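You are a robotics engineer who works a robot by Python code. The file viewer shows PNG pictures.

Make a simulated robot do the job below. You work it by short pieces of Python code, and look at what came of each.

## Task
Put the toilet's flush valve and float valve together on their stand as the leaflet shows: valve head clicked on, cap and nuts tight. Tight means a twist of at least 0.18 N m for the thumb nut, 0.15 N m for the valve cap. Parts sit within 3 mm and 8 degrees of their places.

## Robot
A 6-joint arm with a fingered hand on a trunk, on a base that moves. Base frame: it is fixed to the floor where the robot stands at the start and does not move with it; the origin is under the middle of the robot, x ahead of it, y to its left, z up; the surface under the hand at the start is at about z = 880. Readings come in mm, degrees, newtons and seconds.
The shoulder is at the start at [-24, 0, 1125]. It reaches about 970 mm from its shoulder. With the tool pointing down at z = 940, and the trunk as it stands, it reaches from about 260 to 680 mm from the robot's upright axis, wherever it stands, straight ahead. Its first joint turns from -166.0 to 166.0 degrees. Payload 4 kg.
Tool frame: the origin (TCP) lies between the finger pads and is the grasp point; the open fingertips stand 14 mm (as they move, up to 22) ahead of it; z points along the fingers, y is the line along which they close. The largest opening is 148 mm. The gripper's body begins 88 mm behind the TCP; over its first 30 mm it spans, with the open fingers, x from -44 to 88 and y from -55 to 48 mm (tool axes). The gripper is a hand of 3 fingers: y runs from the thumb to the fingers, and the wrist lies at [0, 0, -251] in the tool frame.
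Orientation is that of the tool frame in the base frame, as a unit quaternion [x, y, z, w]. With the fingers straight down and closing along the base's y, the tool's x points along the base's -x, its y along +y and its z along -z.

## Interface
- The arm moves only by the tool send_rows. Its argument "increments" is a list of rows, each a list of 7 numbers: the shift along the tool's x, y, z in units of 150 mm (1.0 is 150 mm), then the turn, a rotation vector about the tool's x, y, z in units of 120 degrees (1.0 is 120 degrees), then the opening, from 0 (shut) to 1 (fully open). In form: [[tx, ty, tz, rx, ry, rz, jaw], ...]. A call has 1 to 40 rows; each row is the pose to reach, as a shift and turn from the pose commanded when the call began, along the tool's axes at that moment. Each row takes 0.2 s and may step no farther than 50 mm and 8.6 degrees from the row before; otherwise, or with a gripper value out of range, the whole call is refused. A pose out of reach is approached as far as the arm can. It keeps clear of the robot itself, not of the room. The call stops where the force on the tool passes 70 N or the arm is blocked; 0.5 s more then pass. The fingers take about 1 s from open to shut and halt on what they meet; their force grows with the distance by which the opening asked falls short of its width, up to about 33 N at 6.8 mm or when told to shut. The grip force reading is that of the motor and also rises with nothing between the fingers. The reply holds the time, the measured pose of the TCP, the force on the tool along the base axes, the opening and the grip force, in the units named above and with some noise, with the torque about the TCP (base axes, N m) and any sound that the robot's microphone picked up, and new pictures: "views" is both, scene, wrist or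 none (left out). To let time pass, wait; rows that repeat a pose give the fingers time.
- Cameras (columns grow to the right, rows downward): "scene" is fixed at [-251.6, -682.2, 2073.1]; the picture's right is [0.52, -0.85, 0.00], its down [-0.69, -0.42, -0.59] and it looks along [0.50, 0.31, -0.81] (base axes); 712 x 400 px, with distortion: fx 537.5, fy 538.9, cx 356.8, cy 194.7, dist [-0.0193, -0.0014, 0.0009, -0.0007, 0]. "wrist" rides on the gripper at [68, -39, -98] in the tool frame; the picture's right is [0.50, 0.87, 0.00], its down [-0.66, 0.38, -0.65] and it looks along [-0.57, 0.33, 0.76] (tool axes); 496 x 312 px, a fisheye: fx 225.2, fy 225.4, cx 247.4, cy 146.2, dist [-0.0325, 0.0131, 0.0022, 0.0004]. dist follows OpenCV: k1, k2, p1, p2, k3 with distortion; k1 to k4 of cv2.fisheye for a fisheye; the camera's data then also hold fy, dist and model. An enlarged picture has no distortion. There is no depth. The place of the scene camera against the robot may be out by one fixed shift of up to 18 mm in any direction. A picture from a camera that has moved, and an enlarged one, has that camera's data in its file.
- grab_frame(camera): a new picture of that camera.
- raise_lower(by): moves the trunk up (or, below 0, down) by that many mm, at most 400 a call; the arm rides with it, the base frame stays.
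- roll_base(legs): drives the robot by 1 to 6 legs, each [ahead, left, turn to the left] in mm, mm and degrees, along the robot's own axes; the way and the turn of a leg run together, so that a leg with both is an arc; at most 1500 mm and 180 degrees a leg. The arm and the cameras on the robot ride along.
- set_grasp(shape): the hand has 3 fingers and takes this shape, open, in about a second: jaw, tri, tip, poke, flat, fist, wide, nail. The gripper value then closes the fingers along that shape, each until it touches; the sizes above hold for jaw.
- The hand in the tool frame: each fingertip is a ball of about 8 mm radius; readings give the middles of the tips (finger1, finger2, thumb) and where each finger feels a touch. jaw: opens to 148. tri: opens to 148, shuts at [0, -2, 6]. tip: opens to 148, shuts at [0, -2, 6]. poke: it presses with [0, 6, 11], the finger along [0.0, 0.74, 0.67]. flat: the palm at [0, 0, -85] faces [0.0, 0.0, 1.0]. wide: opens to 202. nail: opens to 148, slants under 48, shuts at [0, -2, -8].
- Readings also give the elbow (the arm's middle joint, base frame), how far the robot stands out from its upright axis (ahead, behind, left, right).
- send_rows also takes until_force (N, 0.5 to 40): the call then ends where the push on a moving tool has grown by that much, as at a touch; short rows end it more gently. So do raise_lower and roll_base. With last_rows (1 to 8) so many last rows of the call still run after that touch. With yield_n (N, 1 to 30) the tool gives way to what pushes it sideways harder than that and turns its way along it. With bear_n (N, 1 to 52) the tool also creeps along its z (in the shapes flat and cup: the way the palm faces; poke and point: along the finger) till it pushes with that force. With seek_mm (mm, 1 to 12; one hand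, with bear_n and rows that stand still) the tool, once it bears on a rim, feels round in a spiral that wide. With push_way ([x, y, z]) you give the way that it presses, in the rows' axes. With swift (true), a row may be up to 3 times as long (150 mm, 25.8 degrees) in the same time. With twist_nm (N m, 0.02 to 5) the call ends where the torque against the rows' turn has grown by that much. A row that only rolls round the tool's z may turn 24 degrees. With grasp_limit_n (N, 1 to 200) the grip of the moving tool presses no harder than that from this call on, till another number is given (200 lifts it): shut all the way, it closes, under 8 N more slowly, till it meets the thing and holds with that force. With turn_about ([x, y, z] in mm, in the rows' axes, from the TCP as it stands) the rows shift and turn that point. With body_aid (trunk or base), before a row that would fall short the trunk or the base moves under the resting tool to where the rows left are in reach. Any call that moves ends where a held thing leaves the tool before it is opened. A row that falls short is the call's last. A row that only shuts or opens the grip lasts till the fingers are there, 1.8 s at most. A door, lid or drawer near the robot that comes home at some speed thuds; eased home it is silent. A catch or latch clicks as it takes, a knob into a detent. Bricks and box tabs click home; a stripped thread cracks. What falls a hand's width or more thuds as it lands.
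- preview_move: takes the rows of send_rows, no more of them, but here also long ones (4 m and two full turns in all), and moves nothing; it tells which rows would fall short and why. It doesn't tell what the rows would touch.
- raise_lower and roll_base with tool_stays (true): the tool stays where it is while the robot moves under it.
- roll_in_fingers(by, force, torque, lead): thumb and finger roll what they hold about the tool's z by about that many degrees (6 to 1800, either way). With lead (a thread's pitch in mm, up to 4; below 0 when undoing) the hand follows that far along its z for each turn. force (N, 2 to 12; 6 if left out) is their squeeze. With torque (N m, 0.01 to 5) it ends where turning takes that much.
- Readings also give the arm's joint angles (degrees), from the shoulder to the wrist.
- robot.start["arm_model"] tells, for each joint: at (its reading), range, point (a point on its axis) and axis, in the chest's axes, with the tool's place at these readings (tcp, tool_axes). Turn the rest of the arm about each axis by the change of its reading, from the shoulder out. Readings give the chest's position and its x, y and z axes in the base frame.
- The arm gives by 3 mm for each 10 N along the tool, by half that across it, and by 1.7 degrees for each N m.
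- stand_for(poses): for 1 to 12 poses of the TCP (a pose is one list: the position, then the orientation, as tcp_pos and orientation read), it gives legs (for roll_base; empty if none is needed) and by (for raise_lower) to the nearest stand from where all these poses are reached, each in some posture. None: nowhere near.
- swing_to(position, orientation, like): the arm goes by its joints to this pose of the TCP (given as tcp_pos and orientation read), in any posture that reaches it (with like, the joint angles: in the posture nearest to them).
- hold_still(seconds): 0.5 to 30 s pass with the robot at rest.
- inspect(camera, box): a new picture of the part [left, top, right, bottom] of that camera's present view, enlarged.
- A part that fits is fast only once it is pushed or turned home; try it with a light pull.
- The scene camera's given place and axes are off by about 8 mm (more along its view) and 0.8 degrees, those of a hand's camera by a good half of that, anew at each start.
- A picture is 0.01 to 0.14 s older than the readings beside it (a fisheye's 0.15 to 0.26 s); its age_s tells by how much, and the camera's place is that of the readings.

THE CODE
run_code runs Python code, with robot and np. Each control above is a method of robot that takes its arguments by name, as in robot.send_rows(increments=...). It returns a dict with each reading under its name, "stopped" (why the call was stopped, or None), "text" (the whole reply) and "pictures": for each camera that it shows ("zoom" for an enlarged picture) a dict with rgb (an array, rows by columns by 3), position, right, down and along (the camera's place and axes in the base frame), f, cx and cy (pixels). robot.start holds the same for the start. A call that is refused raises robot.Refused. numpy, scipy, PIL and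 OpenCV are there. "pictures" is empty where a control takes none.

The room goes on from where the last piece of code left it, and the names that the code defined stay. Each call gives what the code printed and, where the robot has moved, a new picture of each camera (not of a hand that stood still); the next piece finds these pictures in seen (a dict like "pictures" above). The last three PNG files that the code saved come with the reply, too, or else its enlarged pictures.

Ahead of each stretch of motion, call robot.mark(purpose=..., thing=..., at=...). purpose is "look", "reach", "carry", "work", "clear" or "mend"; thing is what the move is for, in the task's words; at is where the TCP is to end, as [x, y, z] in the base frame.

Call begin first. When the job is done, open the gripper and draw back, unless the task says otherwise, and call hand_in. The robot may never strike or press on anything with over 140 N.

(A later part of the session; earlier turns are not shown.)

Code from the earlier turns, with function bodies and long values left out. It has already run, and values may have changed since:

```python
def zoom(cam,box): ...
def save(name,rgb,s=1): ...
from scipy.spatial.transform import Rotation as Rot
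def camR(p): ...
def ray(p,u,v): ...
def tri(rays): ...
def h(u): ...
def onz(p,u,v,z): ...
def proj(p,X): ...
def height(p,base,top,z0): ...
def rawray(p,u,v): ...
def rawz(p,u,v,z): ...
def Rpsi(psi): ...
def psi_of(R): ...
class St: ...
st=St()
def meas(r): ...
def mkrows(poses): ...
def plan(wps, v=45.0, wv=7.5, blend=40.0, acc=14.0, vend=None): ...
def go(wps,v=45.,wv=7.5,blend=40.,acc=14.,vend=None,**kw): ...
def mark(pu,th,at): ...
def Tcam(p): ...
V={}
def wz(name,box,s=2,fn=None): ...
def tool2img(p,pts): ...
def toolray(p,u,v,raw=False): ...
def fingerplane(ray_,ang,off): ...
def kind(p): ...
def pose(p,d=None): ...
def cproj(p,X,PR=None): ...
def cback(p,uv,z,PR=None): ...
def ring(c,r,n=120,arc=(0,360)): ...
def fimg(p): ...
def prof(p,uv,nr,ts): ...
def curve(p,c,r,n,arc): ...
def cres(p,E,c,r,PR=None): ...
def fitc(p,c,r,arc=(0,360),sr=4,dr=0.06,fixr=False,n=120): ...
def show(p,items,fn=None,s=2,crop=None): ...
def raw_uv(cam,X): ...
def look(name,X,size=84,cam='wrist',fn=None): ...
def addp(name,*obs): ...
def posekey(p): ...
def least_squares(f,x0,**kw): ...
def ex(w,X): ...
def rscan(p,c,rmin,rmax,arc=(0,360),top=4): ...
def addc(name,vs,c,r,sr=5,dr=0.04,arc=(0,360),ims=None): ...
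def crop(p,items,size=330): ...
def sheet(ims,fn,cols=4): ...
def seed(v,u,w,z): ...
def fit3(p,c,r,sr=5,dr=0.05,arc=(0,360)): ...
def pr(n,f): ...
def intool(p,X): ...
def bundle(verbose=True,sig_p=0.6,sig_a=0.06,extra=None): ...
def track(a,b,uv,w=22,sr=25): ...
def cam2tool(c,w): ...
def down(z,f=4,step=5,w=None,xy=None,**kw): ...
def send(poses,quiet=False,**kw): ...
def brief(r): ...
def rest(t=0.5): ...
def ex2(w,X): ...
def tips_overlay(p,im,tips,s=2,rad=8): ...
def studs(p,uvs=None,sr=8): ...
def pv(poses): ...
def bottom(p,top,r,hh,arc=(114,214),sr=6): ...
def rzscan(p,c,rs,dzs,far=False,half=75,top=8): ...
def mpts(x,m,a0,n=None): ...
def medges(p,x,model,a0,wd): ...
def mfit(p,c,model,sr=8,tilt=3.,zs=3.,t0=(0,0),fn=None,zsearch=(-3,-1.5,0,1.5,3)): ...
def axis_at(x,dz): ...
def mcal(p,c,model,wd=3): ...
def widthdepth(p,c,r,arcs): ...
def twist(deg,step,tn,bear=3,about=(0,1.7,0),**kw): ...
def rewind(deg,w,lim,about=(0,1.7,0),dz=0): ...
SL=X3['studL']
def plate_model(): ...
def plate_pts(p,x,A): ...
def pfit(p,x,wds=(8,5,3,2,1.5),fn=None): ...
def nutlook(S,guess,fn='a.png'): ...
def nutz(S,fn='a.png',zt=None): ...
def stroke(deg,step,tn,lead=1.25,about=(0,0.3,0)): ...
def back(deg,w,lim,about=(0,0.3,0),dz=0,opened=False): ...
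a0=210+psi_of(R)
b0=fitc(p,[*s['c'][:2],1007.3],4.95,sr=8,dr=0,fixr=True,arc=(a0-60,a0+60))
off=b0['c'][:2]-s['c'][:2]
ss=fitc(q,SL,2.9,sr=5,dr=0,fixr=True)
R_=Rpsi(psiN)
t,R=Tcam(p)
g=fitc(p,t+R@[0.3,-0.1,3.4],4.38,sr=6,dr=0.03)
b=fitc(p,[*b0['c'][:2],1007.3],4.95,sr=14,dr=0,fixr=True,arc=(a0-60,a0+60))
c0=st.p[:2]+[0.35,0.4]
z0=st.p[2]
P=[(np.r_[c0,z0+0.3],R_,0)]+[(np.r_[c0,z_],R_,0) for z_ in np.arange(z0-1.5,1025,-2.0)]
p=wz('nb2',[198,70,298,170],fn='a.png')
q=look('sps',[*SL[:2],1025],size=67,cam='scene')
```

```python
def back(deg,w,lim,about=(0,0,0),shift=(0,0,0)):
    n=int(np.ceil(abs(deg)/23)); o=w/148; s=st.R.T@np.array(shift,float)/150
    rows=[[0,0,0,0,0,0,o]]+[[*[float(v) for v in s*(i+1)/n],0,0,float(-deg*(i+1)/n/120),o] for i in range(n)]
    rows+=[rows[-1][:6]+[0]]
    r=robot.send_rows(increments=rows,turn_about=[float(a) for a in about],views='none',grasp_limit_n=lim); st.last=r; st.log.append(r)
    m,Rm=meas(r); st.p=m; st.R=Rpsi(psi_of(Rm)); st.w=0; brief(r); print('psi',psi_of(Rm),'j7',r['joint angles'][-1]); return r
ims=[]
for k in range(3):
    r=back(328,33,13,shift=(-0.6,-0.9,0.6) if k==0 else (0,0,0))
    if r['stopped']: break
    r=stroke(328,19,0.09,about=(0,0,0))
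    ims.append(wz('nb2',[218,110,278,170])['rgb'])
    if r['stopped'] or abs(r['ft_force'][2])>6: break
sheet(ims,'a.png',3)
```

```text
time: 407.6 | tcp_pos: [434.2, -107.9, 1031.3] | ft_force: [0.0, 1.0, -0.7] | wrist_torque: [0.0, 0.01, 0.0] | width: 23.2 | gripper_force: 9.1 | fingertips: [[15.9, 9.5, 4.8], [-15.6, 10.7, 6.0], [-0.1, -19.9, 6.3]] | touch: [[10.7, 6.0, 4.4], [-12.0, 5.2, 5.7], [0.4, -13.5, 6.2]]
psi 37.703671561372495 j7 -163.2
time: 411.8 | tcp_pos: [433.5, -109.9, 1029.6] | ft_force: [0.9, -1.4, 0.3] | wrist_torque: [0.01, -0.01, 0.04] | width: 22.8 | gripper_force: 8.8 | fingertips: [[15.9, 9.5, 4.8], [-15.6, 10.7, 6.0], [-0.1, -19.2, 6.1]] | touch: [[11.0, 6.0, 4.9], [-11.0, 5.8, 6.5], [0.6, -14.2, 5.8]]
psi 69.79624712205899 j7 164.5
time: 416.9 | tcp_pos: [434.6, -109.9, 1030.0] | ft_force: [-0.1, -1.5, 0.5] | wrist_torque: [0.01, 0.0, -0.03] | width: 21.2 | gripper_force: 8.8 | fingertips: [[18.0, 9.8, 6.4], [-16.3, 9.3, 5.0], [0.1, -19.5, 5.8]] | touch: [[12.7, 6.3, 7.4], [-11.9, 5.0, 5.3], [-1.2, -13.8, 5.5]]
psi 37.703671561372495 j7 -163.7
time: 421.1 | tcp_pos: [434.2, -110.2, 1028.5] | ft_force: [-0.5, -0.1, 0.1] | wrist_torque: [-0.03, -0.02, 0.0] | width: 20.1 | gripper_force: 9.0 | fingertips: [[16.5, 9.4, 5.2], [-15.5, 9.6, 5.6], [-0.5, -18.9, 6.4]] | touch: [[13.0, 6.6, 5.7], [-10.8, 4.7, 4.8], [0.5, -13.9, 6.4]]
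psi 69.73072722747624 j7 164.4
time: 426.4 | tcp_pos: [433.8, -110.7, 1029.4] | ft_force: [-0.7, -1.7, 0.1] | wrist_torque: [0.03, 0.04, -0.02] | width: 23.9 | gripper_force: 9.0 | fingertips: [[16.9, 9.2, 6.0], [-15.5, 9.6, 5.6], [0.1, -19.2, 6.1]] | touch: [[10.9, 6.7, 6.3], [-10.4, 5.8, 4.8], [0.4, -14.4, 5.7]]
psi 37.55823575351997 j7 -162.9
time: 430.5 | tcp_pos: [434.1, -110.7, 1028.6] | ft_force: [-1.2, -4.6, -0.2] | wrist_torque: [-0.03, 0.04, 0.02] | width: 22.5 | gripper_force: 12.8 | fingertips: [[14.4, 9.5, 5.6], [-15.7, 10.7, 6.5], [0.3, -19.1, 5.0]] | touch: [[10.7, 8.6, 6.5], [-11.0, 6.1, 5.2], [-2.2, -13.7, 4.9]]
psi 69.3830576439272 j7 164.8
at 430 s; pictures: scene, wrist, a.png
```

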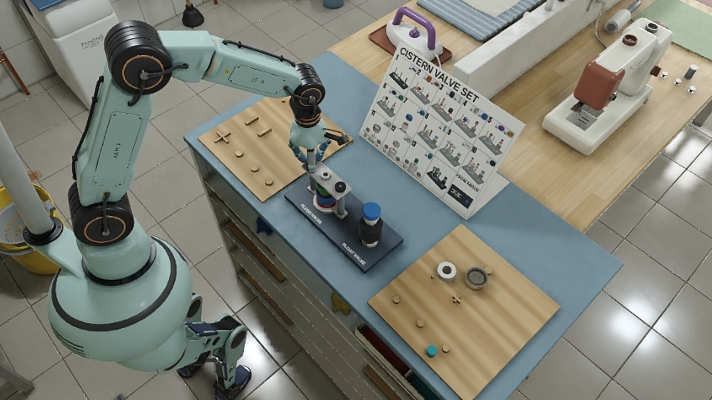

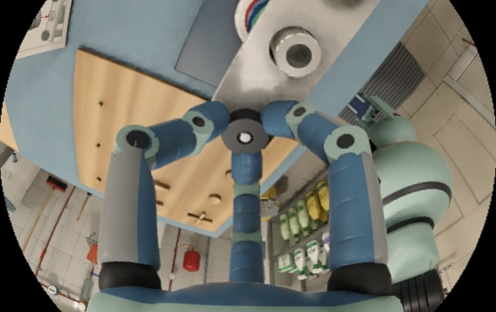

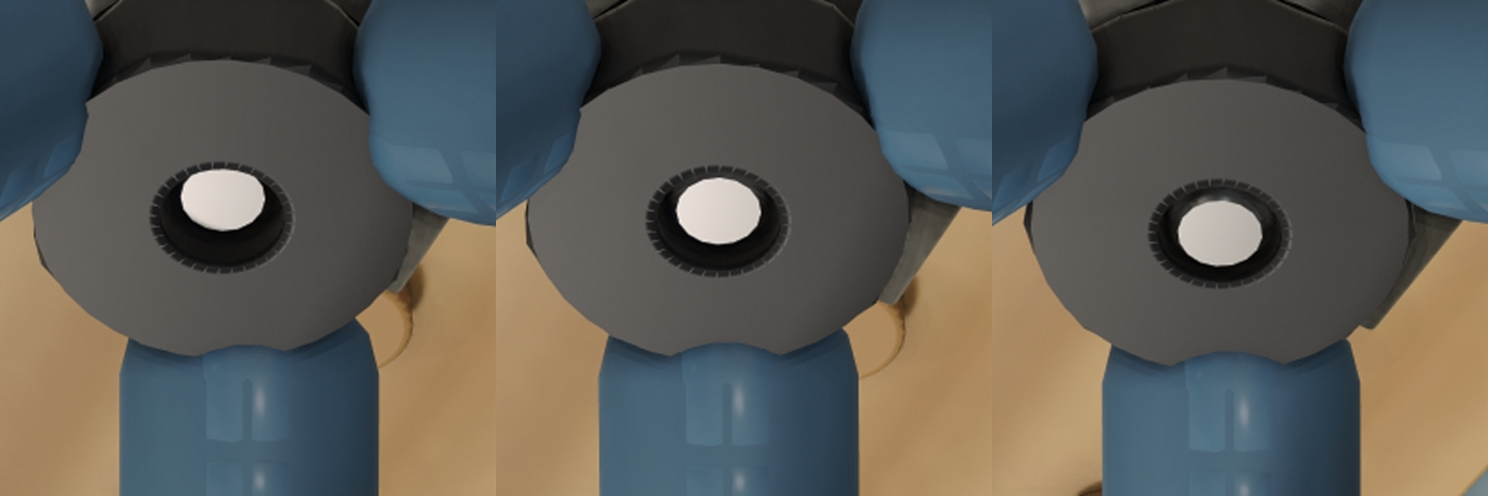

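```python
r=back(328,33,22,shift=(-0.1,-0.4,0))
if not r['stopped']:
    r=stroke(325,9,0.10,about=(0,0,0))
    if r['stopped'] and r['joint angles'][-1]<130:
        t0=max(r['wrist_torque'][2],0)
        r=stroke(min(60,166-r['joint angles'][-1]),2.5,max(0.27-t0,0.05),about=(0,0,0))
p=wz('nb2',[198,70,298,170],fn='a.png')
```

```text
time: 436.0 | tcp_pos: [434.3, -109.5, 1027.7] | ft_force: [0.9, 1.1, 0.2] | wrist_torque: [-0.06, 0.0, 0.01] | width: 22.7 | gripper_force: 15.2 | fingertips: [[16.6, 9.1, 5.7], [-17.2, 9.3, 5.8], [0.3, -20.7, 6.1]] | touch: [[11.4, 5.5, 6.5], [-10.6, 7.7, 5.8], [0.8, -13.3, 5.8]]
psi 37.55823575351998 j7 -163.1
time: 441.7 | tcp_pos: [434.6, -110.4, 1025.6] | ft_force: [2.0, 0.2, -0.2] | wrist_torque: [-0.03, -0.01, 0.08] | width: 23.9 | gripper_force: 21.6 | fingertips: [[17.3, 5.6, 4.5], [-14.1, 11.7, 5.4], [-0.3, -18.1, 5.6]] | touch: [[12.4, 4.9, 5.0], [-9.1, 9.4, 5.4], [-1.2, -13.5, 5.3]] | stopped in row 24: the torque grew by the amount asked; the commanded pose is now the measured one
psi -162.8648201885071 j7 37.2
time: 444.9 | tcp_pos: [436.1, -109.6, 1025.4] | ft_force: [3.0, -0.2, -0.3] | wrist_torque: [-0.02, 0.08, 0.28] | width: 24.6 | gripper_force: 21.1 | fingertips: [[13.7, 8.9, 5.0], [-16.9, 8.6, 5.9], [0.4, -18.3, 3.8]] | touch: [[8.9, 7.3, 5.0], [-13.8, 7.4, 5.9], [-2.1, -13.2, 4.1]] | stopped in row 7: the torque grew by the amount asked; the commanded pose is now the measured one
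psi -177.2503304388612 j7 52.1
at 445 s; pictures: scene, wrist, a.png
```

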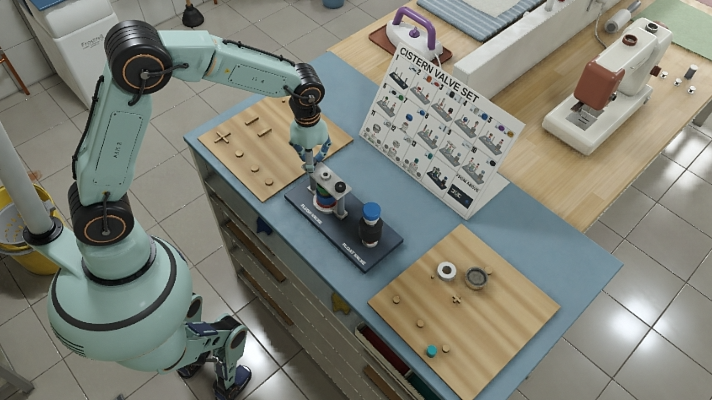

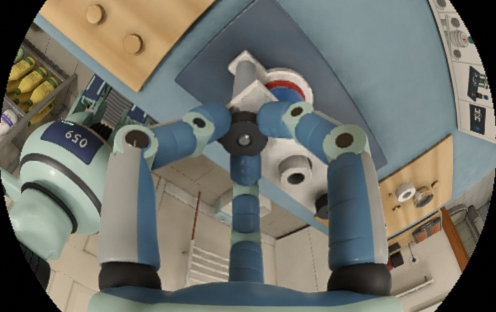

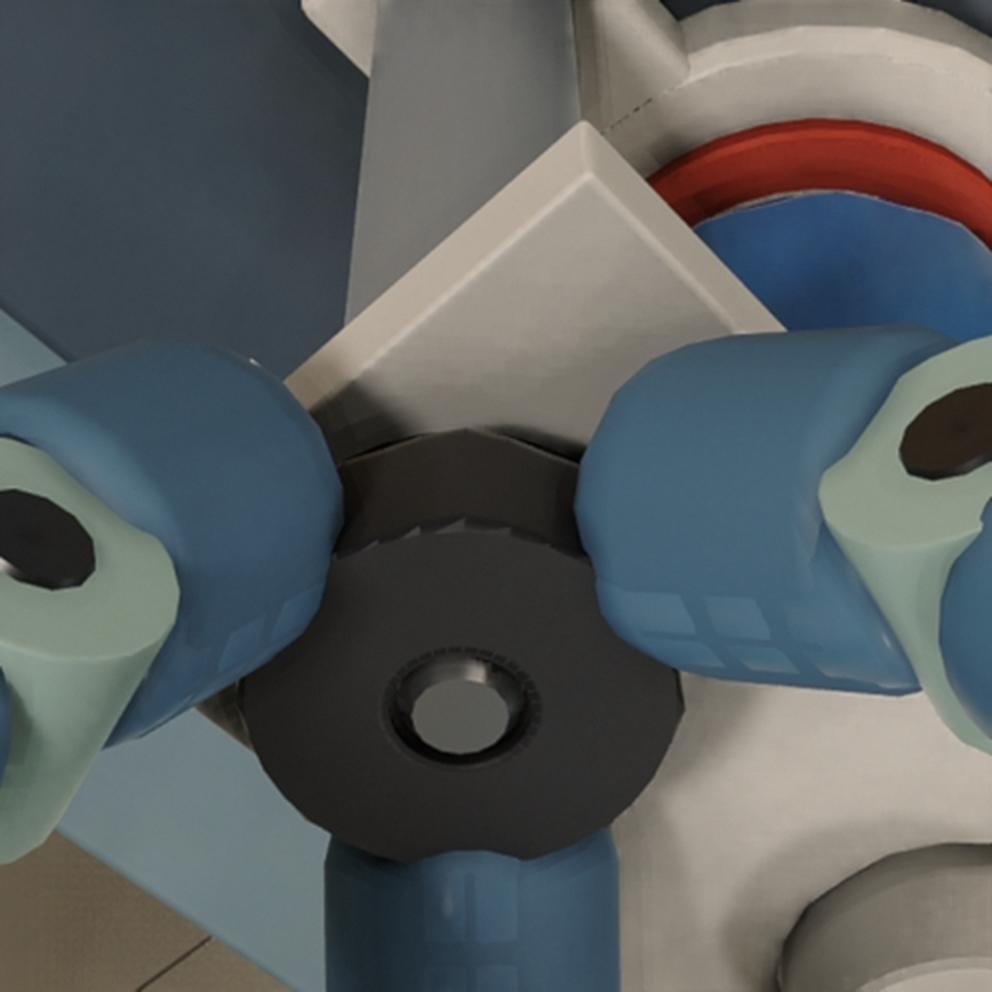

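```python
mark('clear','thumb nut',[st.p[0],st.p[1],1085])
send([(st.p,st.R,35)],quiet=True)
a_=psi_of(st.R)
r=go([([st.p[0],st.p[1],1050],a_,36),([st.p[0],st.p[1],1086],a_+14,50)],v=30,acc=14,blend=10,quiet=True)
CH=np.array([419.3,-598.2,915.5])
mark('reach','chrome housing',[CH[0],CH[1],916])
r=robot.roll_base(legs=[[-107,-365,0]]); st.last=r; st.log.append(r); brief(r); print(r['robot x, y, heading'])
st.p,Rm=meas(r); st.R=Rpsi(psi_of(Rm)); print(psi_of(Rm), Rm[:,2])
q=look('fin1',[420,-164,1005],size=67,cam='scene',fn='c.png')
q=look('trayR',[400,-565,905],size=67,cam='scene',fn='b.png')
```

```text
time: 451.1 | tcp_pos: [329.1, -477.7, 1085.7] | ft_force: [0.3, 0.7, 0.6] | wrist_torque: [0.01, 0.01, 0.04] | width: 50.1 | gripper_force: 0.0 | fingertips: [[27.8, 17.2, 5.8], [-29.2, 16.1, 6.1], [-0.2, -33.5, 6.2]]
[-66.3, -229.2, 0.6]
-163.67498106838133 [ 0.02  0.   -1.  ]
at 451 s; pictures: scene, wrist, c.png, b.png
```

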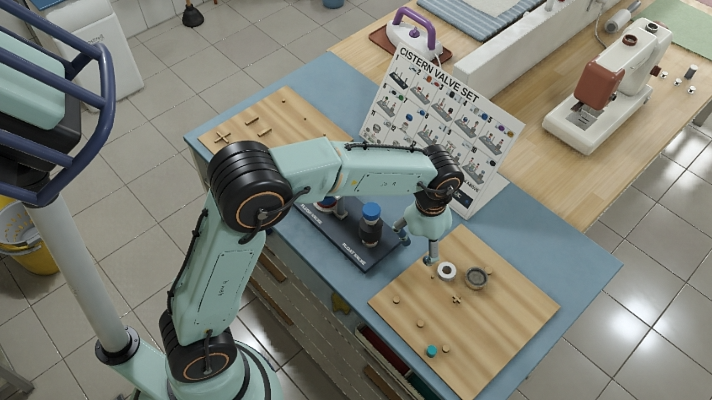

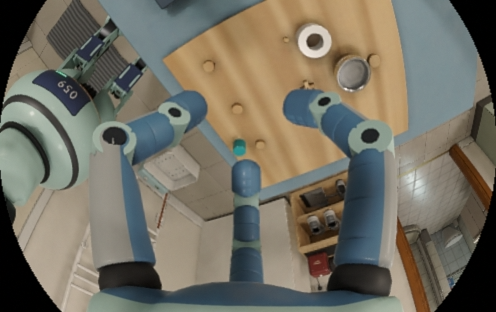

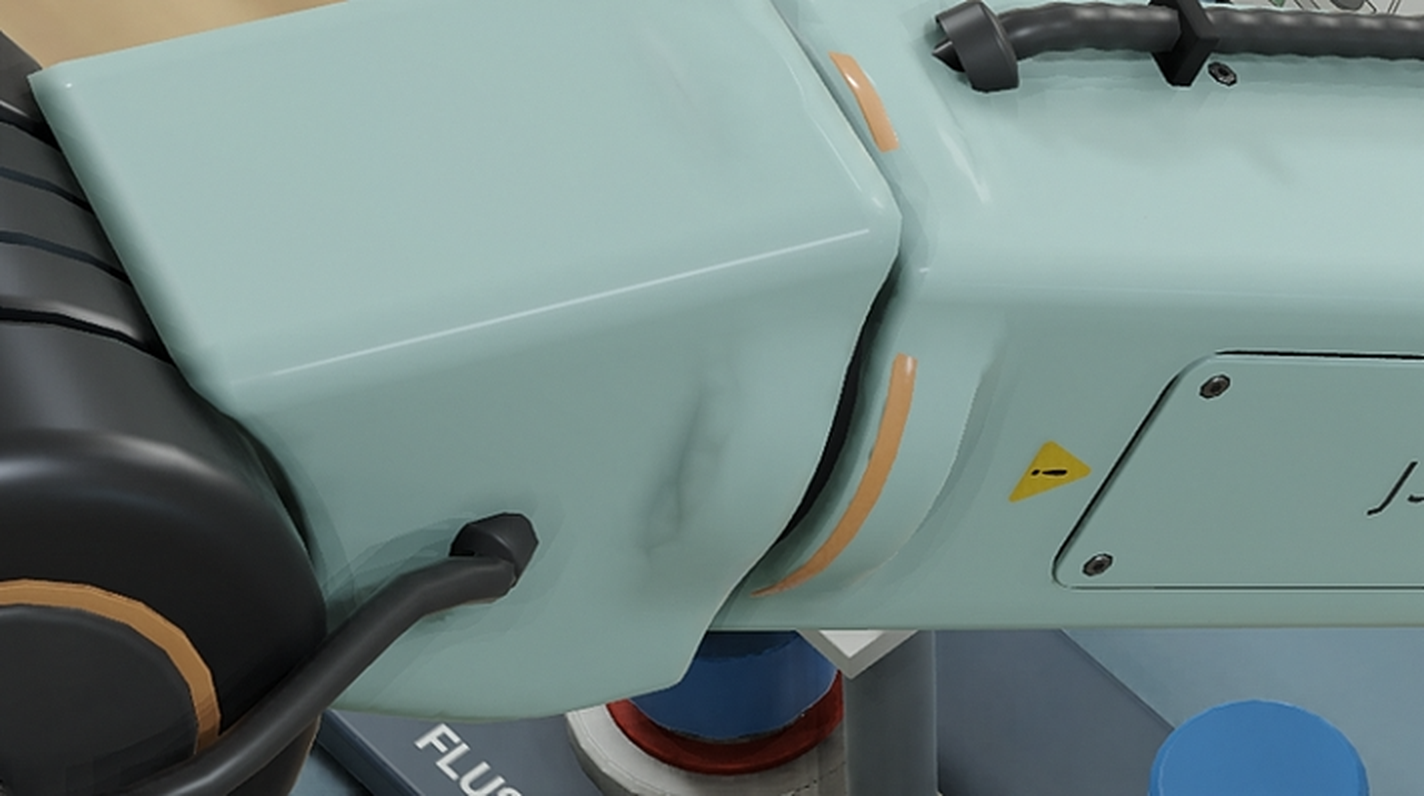

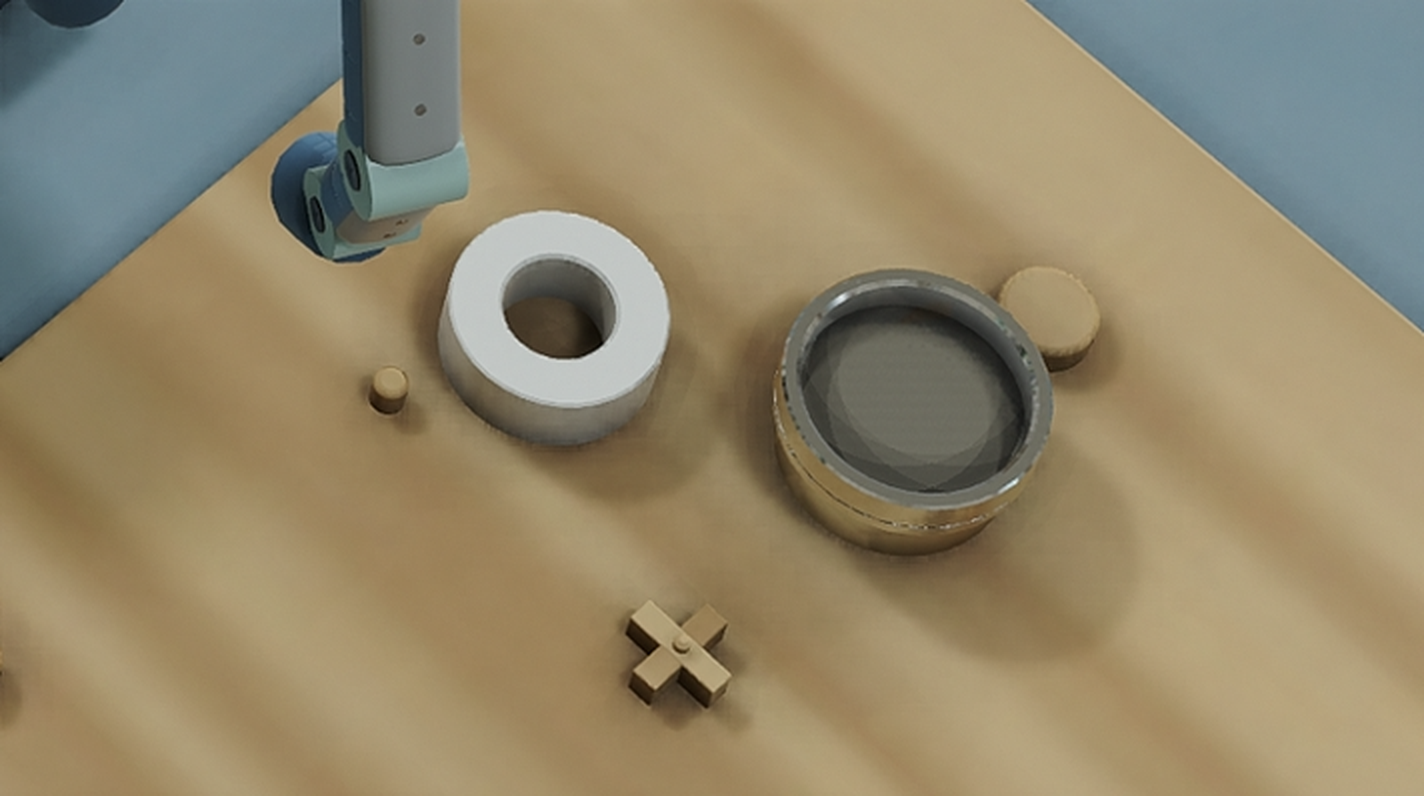

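```python
print(np.degrees(Rm[:2,2]), [np.round(np.degrees(meas(x)[1][:2,2]),2).tolist() for x in st.log[-6:]])
Rm2=meas(st.log[-2])[1]; tl=(Rm[:,2]+Rm2[:,2])/2
st.R=Rot.align_vectors([tl],[[0,0,-1]])[0].as_matrix()@Rpsi(psi_of(Rm))
r=go([([CH[0],CH[1],995],-108,72),([CH[0],CH[1],946],-106,72)],blend=30)
r=rest(); print(np.degrees(meas(r)[1][:2,2]))
p=look('ch1',CH,size=130); t,R=Tcam(p); print(t)
f=fitc(p,CH,23.4,sr=12,dr=0.04); pr('in',f); g=fitc(p,f['c'],27.3,sr=3,dr=0.03); pr('out',g); print(intool(p,f['c']),intool(p,g['c'])); print(rscan(p,f['c'],20,29,top=6))
print('far',rzscan(p,f['c'],np.arange(22.5,24.1,0.1),np.arange(3,20,0.25),far=True,half=60,top=4))
show(p,[f,g],'a.png')
q=look('fin1',[420,-164,1005],size=67,cam='scene',fn='c.png')
```

```text
[0.89 0.24] [[0.47, 0.4], [0.53, 0.31], [0.57, 0.01], [0.69, 0.01], [0.92, 0.02], [0.89, 0.24]]
time: 453.8 | tcp_pos: [418.3, -598.3, 947.4] | ft_force: [0.0, 0.9, 0.5] | wrist_torque: [0.02, -0.03, 0.01] | width: 71.0 | gripper_force: 0.0 | fingertips: [[38.2, 22.0, 5.8], [-38.2, 21.9, 5.9], [-0.3, -42.3, 5.9]]
time: 454.3 | tcp_pos: [418.2, -598.2, 947.7] | ft_force: [-0.1, -0.6, 0.1] | mean force: [0.11, 0.1, 0.18] | wrist_torque: [0.0, 0.01, 0.03] | width: 71.0 | gripper_force: 0.0 | fingertips: [[38.2, 22.0, 5.8], [-38.2, 21.9, 5.9], [-0.3, -42.3, 5.9]]
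[0.27 0.21]
[ 420.46 -599.63  947.35]
in [ 421.18 -598.65  915.5 ] r 24.43 n 44 rms 0.46
out [ 421.17 -598.55  915.5 ] r 26.48 n 39 rms 0.42
[ 1.04  0.37 31.86] [ 1.13  0.33 31.86]
[(22.15, 10.6), (22.4, 10.6), (22.75, 8.3), (24.6, 13.3), (24.85, 12.2), (25.0, 12.3)]
far [(4.5, 22.5, 9.6), (5.8, 22.6, 9.6), (6.5, 23.9, 9.9), (7.8, 22.5, 9.3)]
at 454 s; pictures: scene, wrist, a.png, c.png
```

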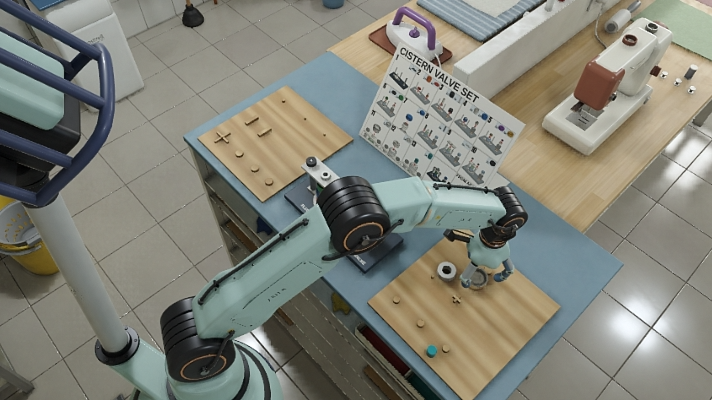

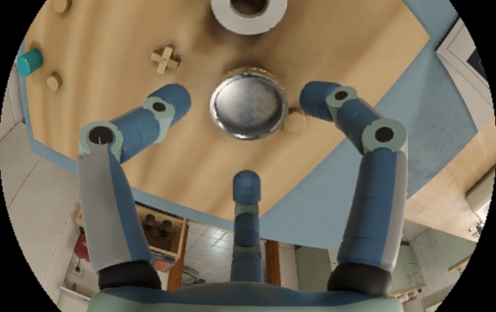

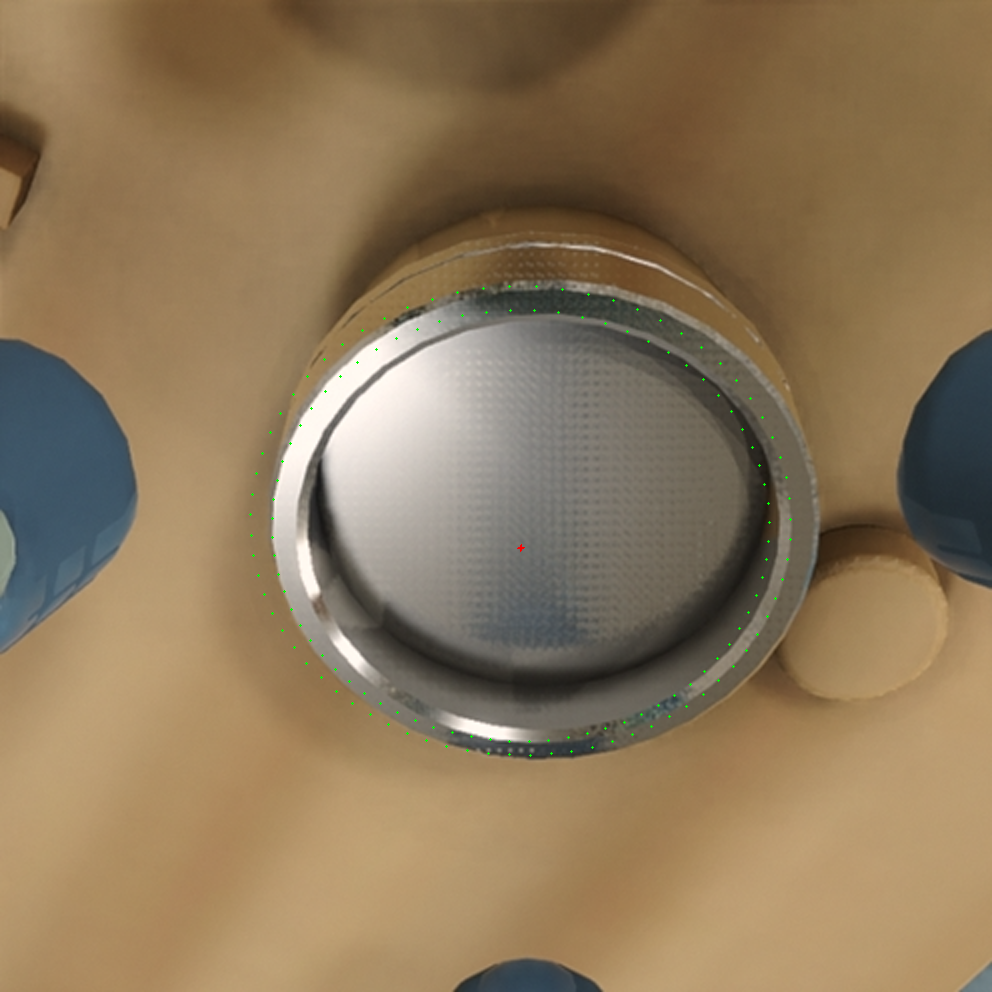

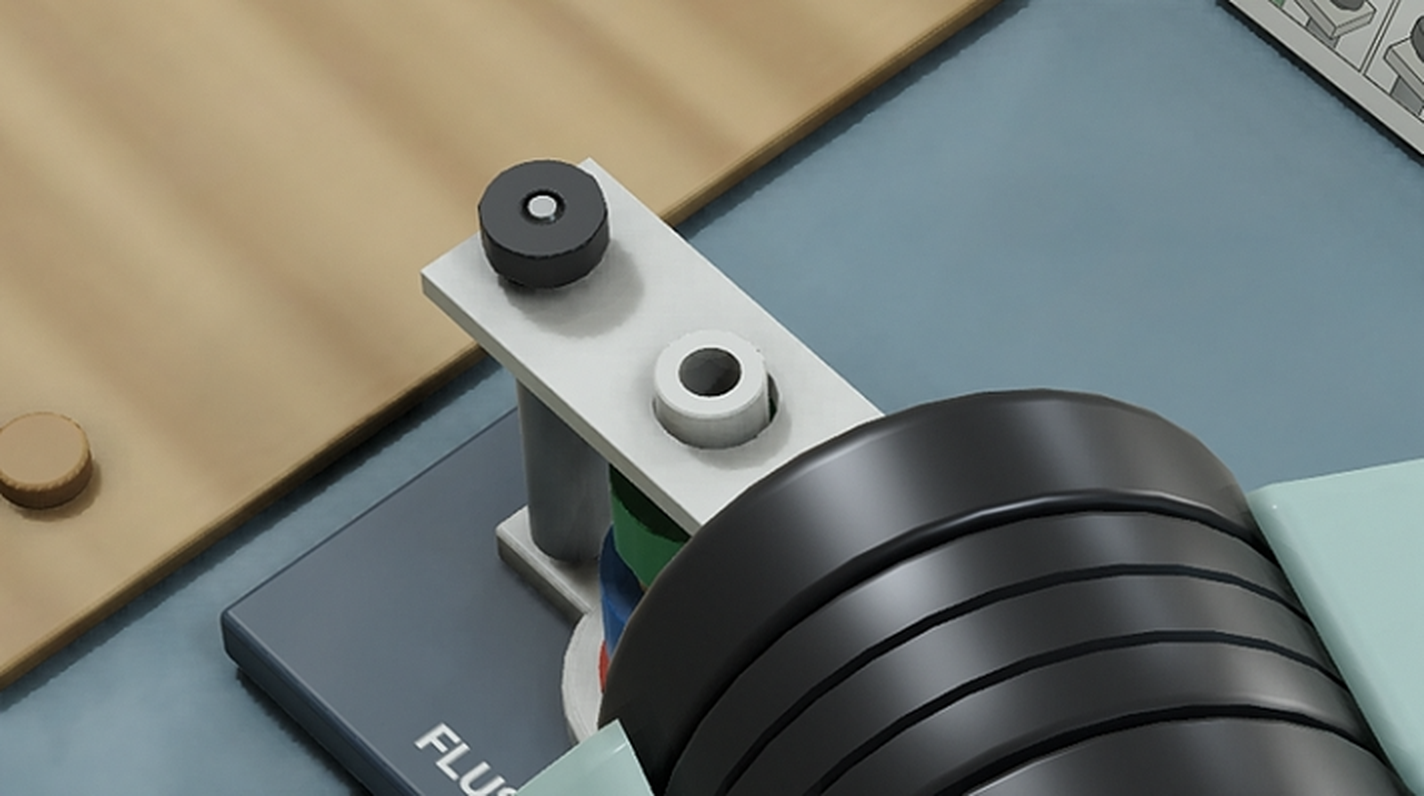

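```python
p=V['ch1']
def ring_from(p,pts,z,r=None):
    E=np.array([[h(a),h(b)] for a,b in pts]); X=cback(p,E,z); c=X.mean(0)[:2]
    s=least_squares(lambda x:np.linalg.norm(X[:,:2]-x[:2],axis=1)-x[2],np.r_[c,20]).x; return np.r_[s[:2],z],s[2]
c,r_=ring_from(p,[(272,512),(819,515),(545,282),(545,758)],915.5); print(c,r_)
g=fitc(p,c,r_,sr=1.5,dr=0.01); pr('out',g); print(intool(p,g['c'])); print(rscan(p,g['c'],20,29,top=6))
print('near',rzscan(p,g['c'],np.arange(24,28,0.1),np.arange(3,34,0.25),half=45,top=8))
print('far',rzscan(p,g['c'],np.arange(22.8,23.7,0.1),np.arange(3,20,0.25),far=True,half=50,top=4))
show(p,[g,(g['c']-[0,0,10],27.3),(g['c']-[0,0,30.5],25.5)],'a.png')
```

```text
[ 423.57 -598.05  915.5 ] 26.864948653494334
out [ 423.38 -598.38  915.5 ] r 26.58 n 106 rms 0.31
[ 1.92  2.4  31.86]
[(20.65, 6.8), (22.9, 13.2), (23.5, 11.1), (24.35, 18.9), (26.6, 20.0), (27.2, 9.9)]
near [(3.0, 25.5, 11.1), (3.0, 26.3, 11.4), (5.2, 25.4, 11.0), (7.8, 24.2, 10.9), (9.0, 26.8, 10.7), (11.5, 27.3, 10.8), (14.2, 25.3, 10.3), (26.2, 24.0, 10.8)]
far [(6.0, 22.8, 11.2), (7.0, 23.3, 11.2), (7.5, 23.6, 11.2), (11.5, 22.8, 10.1)]
at 454 s; pictures: a.png
```

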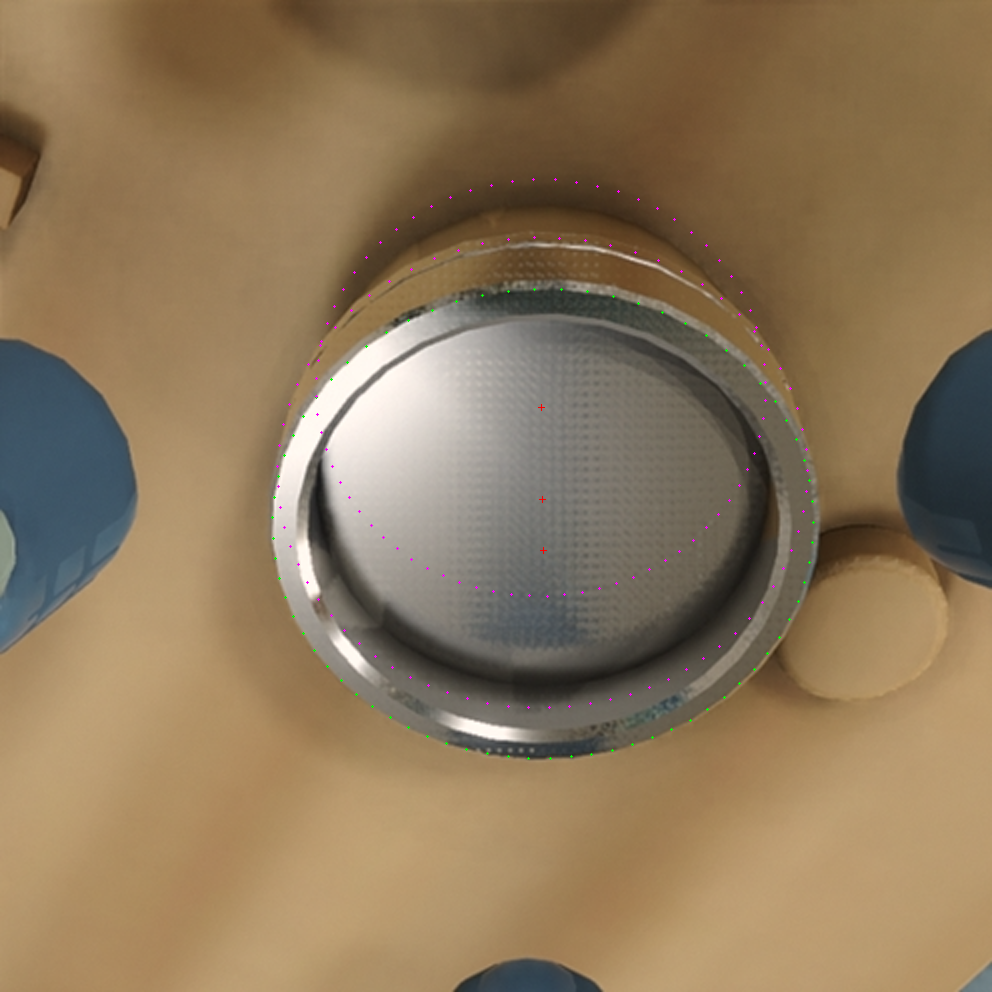

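```python
q=V['trayR']; c2,r2=ring_from(q,[(780,385),(1053,400),(915,268),(915,508)],915.5); print(c2,r2)
o1=pose(p)[0]; o2=pose(q)[0]
for z_ in (912,914,915.5,917):
    k1=(z_-o1[2])/(915.5-o1[2]); k2=(z_-o2[2])/(915.5-o2[2]); print(z_,o1+(c-o1)*k1,r_*k1,o2+(c2-o2)*k2,r2*k2)
d=st.R@np.array([0.6,0.8,0]); xy=st.p[:2]+d[:2]
r=go([([*xy,916.8],-106,66)],v=13,acc=7)
r=send([(st.p,st.R,0)],grasp_limit_n=12)
r=rest()
p=wz('ch2',[168,50,328,210],fn='a.png'); print(Tcam(p)[0])
```

```text
[ 419.56 -598.02  915.5 ] 27.511047221361355
912 [ 424.1  -600.15  912.  ] 27.58666397524123 [ 421.62 -597.81  912.  ] 27.594515795344257
914 [ 423.8  -598.95  914.  ] 27.17425521995729 [ 420.45 -597.93  914.  ] 27.546819467354027
915.5 [ 423.57 -598.05  915.5 ] 26.864948653494334 [ 419.56 -598.02  915.5 ] 27.511047221361355
917 [ 423.34 -597.16  917.  ] 26.55564208703138 [ 418.68 -598.11  917.  ] 27.47527497536868
time: 455.4 | tcp_pos: [421.4, -598.0, 917.8] | ft_force: [0.4, 0.6, -0.2] | wrist_torque: [0.01, -0.02, 0.04] | width: 63.7 | gripper_force: 0.0 | fingertips: [[35.4, 19.7, 5.1], [-35.2, 19.7, 5.9], [0.7, -40.8, 6.5]]
time: 456.5 | tcp_pos: [421.4, -598.0, 917.9] | ft_force: [0.1, 0.8, 0.7] | mean force: [0.04, -0.08, 0.2] | wrist_torque: [-0.02, -0.02, 0.0] | width: 47.3 | gripper_force: 11.7 | fingertips: [[28.2, 16.1, 6.8], [-28.7, 17.6, 5.7], [0.1, -30.7, 5.2]] | touch: [[22.8, 13.6, 6.2], [-24.0, 14.6, 6.2], [-1.7, -26.5, 6.0]]
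time: 457.0 | tcp_pos: [421.3, -598.0, 917.8] | ft_force: [-0.3, 0.0, -1.2] | mean force: [-0.14, 0.37, -0.17] | wrist_torque: [-0.01, -0.01, 0.01] | width: 48.7 | gripper_force: 12.1 | fingertips: [[28.2, 16.1, 6.8], [-28.7, 17.6, 5.7], [0.1, -30.7, 5.2]] | touch: [[23.2, 14.2, 5.9], [-24.5, 13.5, 6.3], [-1.6, -25.6, 6.3]]
[ 421.04 -598.42  918.55]
at 457 s; pictures: scene, wrist, a.png
```

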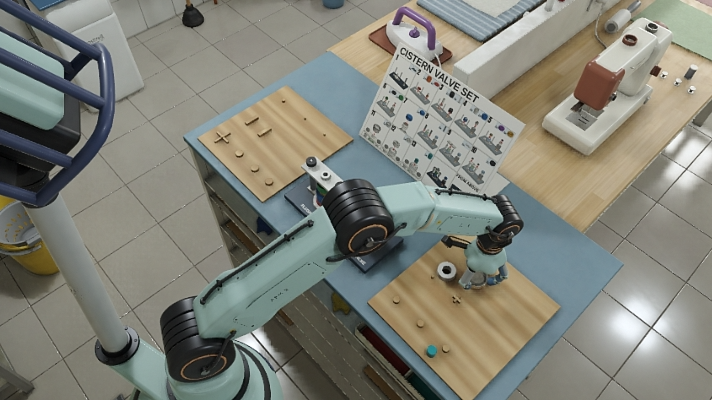

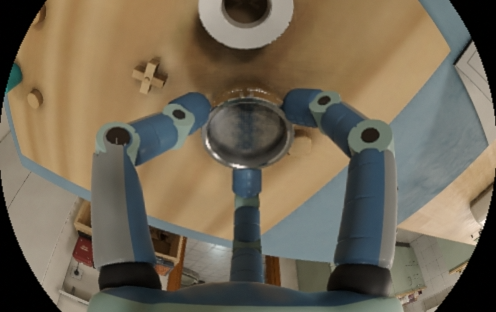

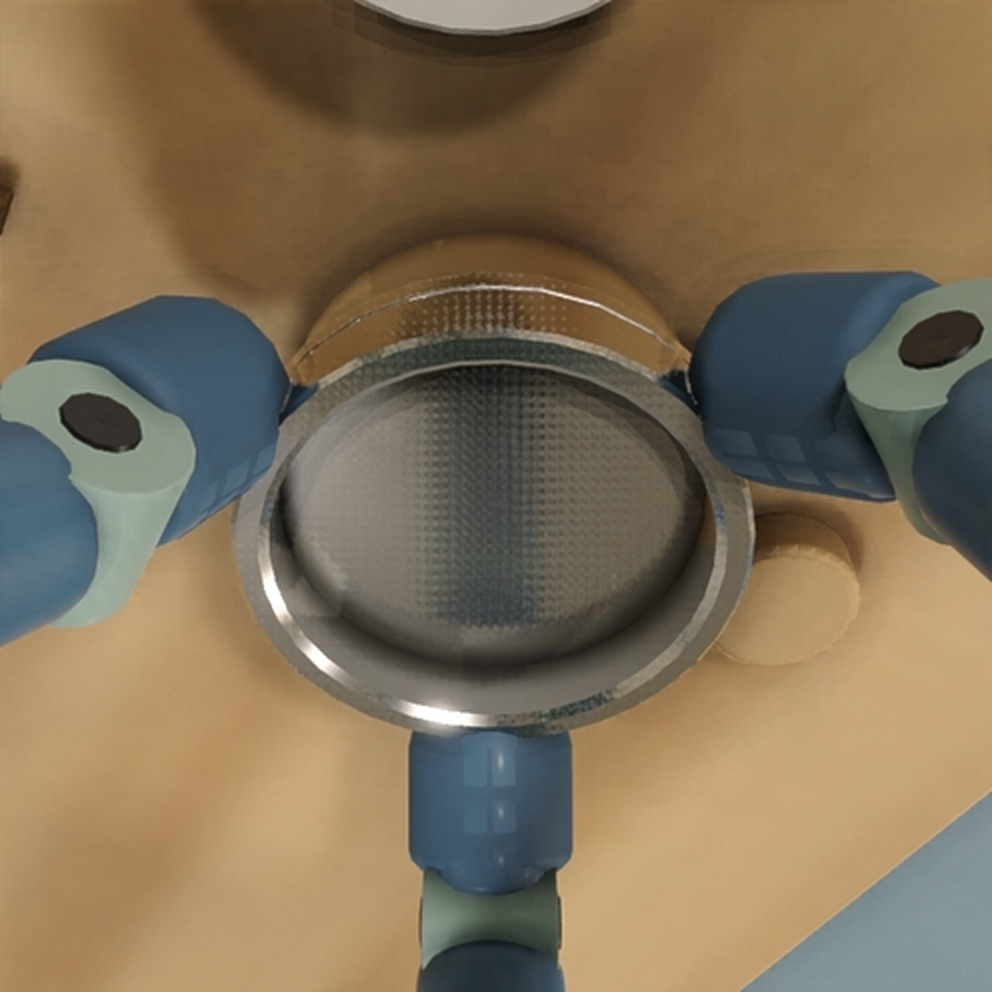

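```python
p=V['ch2']; t,R=Tcam(p)
c,r_=ring_from(p,[(233,515),(754,515),(493,329),(493,738),(300,672),(690,672)],913); print(c,r_)
o=pose(p)[0]
for R0 in (27,27.3,27.5):
    print(R0,intool(p,o+(c-o)*R0/r_))
# triangulate with the earlier wrist view
p1=V['ch1']
for z_ in (911,912,913,914,915):
    ca,ra=ring_from(p1,[(272,512),(819,515),(545,282),(545,758)],z_); cb,rb=ring_from(p,[(233,515),(754,515),(493,329),(493,738)],z_); print(z_,ca[:2],round(ra,2),cb[:2],round(rb,2))
print('near',rzscan(p,c,np.arange(23,28,0.1),np.arange(3,34,0.25),half=35,top=8))
show(p,[(c,r_),(c-[0,0,8],r_),(c-[0,0,28],24)],'a.png')
```

```text
[ 423.81 -600.55  913.  ] 27.990646733391362
27 [1.31 1.78 1.87]
27.3 [0.52 2.23 2.99]
27.5 [-0.    2.52  3.73]
911 [ 424.26 -600.75] 27.79 [ 424.07 -602.05] 28.45
912 [ 424.1  -600.15] 27.59 [ 423.88 -601.27] 28.18
913 [ 423.95 -599.55] 27.38 [ 423.69 -600.48] 27.91
914 [ 423.8  -598.95] 27.17 [ 423.51 -599.7 ] 27.64
915 [ 423.64 -598.35] 26.97 [ 423.32 -598.91] 27.37
near [(3.0, 23.3, 11.4), (3.0, 25.6, 11.4), (3.5, 26.5, 11.2), (4.2, 26.1, 11.3), (4.5, 24.8, 11.1), (5.2, 24.4, 11.2), (5.5, 25.4, 11.3), (10.5, 27.5, 11.2)]
at 457 s; pictures: a.png
```

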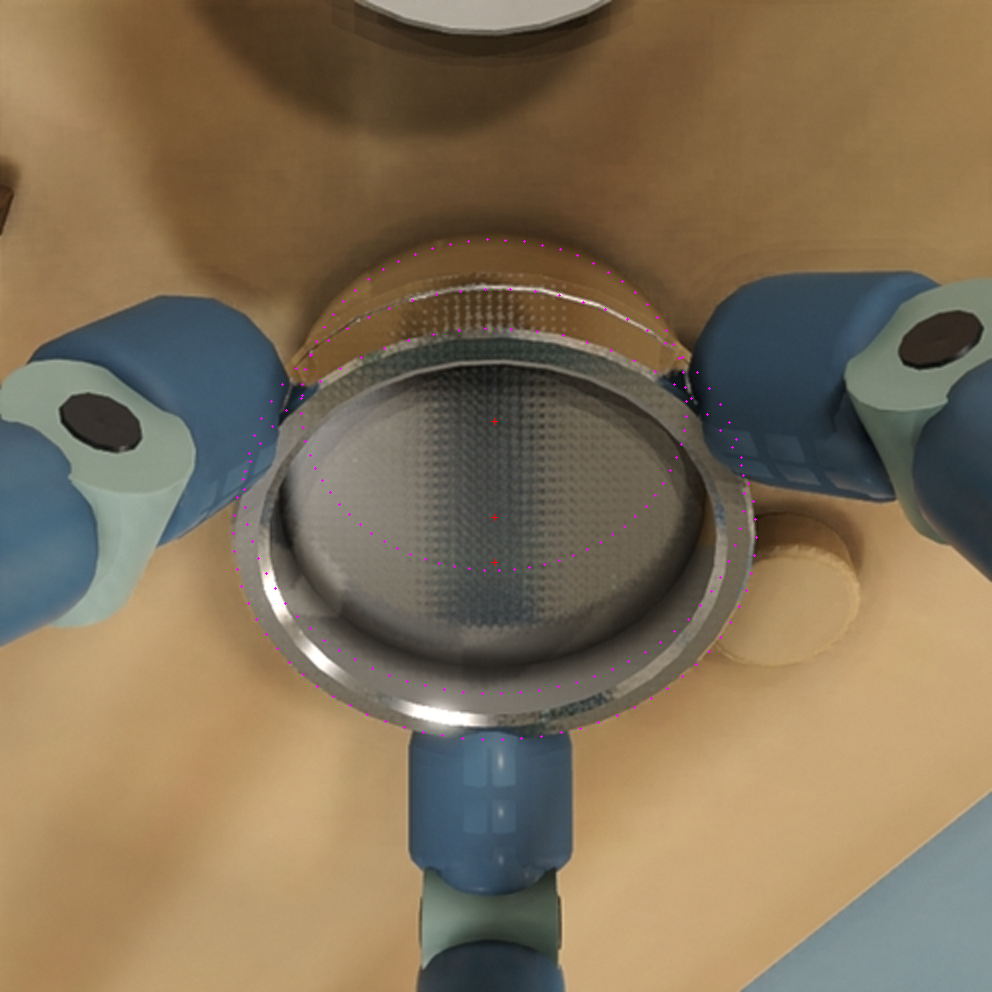

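```python
chT=np.array([0.6,2.1,3.0]); psiC=-106
TB=np.array([420.3,-163.0,1016.6])
e=Rpsi(psiC)@chT; tg=TB[:2]-e[:2]; print(tg)
mark('carry','chrome housing',[*tg,1041])
r=go([([st.p[0],st.p[1],965],psiC,0),([422,-450,1098],psiC,0),([*tg,1094],psiC,0)],blend=[28,70],acc=11,quiet=True)
r=rest(); print(np.degrees(meas(r)[1][:2,2]))
p=wz('ch3',[158,10,338,190],fn='a.png'); t,R=Tcam(p); print(t)
q=look('sps',[420,-164,1040],size=67,cam='scene',fn='c.png')
```

```text
[ 418.12 -163.  ]
time: 461.1 | tcp_pos: [419.2, -162.3, 1096.1] | ft_force: [0.7, 0.5, -0.1] | mean force: [-0.31, -0.23, -0.45] | wrist_torque: [-0.04, -0.01, -0.01] | width: 48.3 | gripper_force: 12.0 | fingertips: [[28.0, 17.2, 5.7], [-28.4, 15.8, 6.2], [0.1, -30.7, 5.2]] | touch: [[23.2, 14.4, 5.8], [-24.0, 13.9, 5.8], [-0.9, -25.3, 6.2]]
[0.27 0.21]
[ 418.84 -162.9  1096.91]
at 461 s; pictures: scene, wrist, a.png, c.png
```

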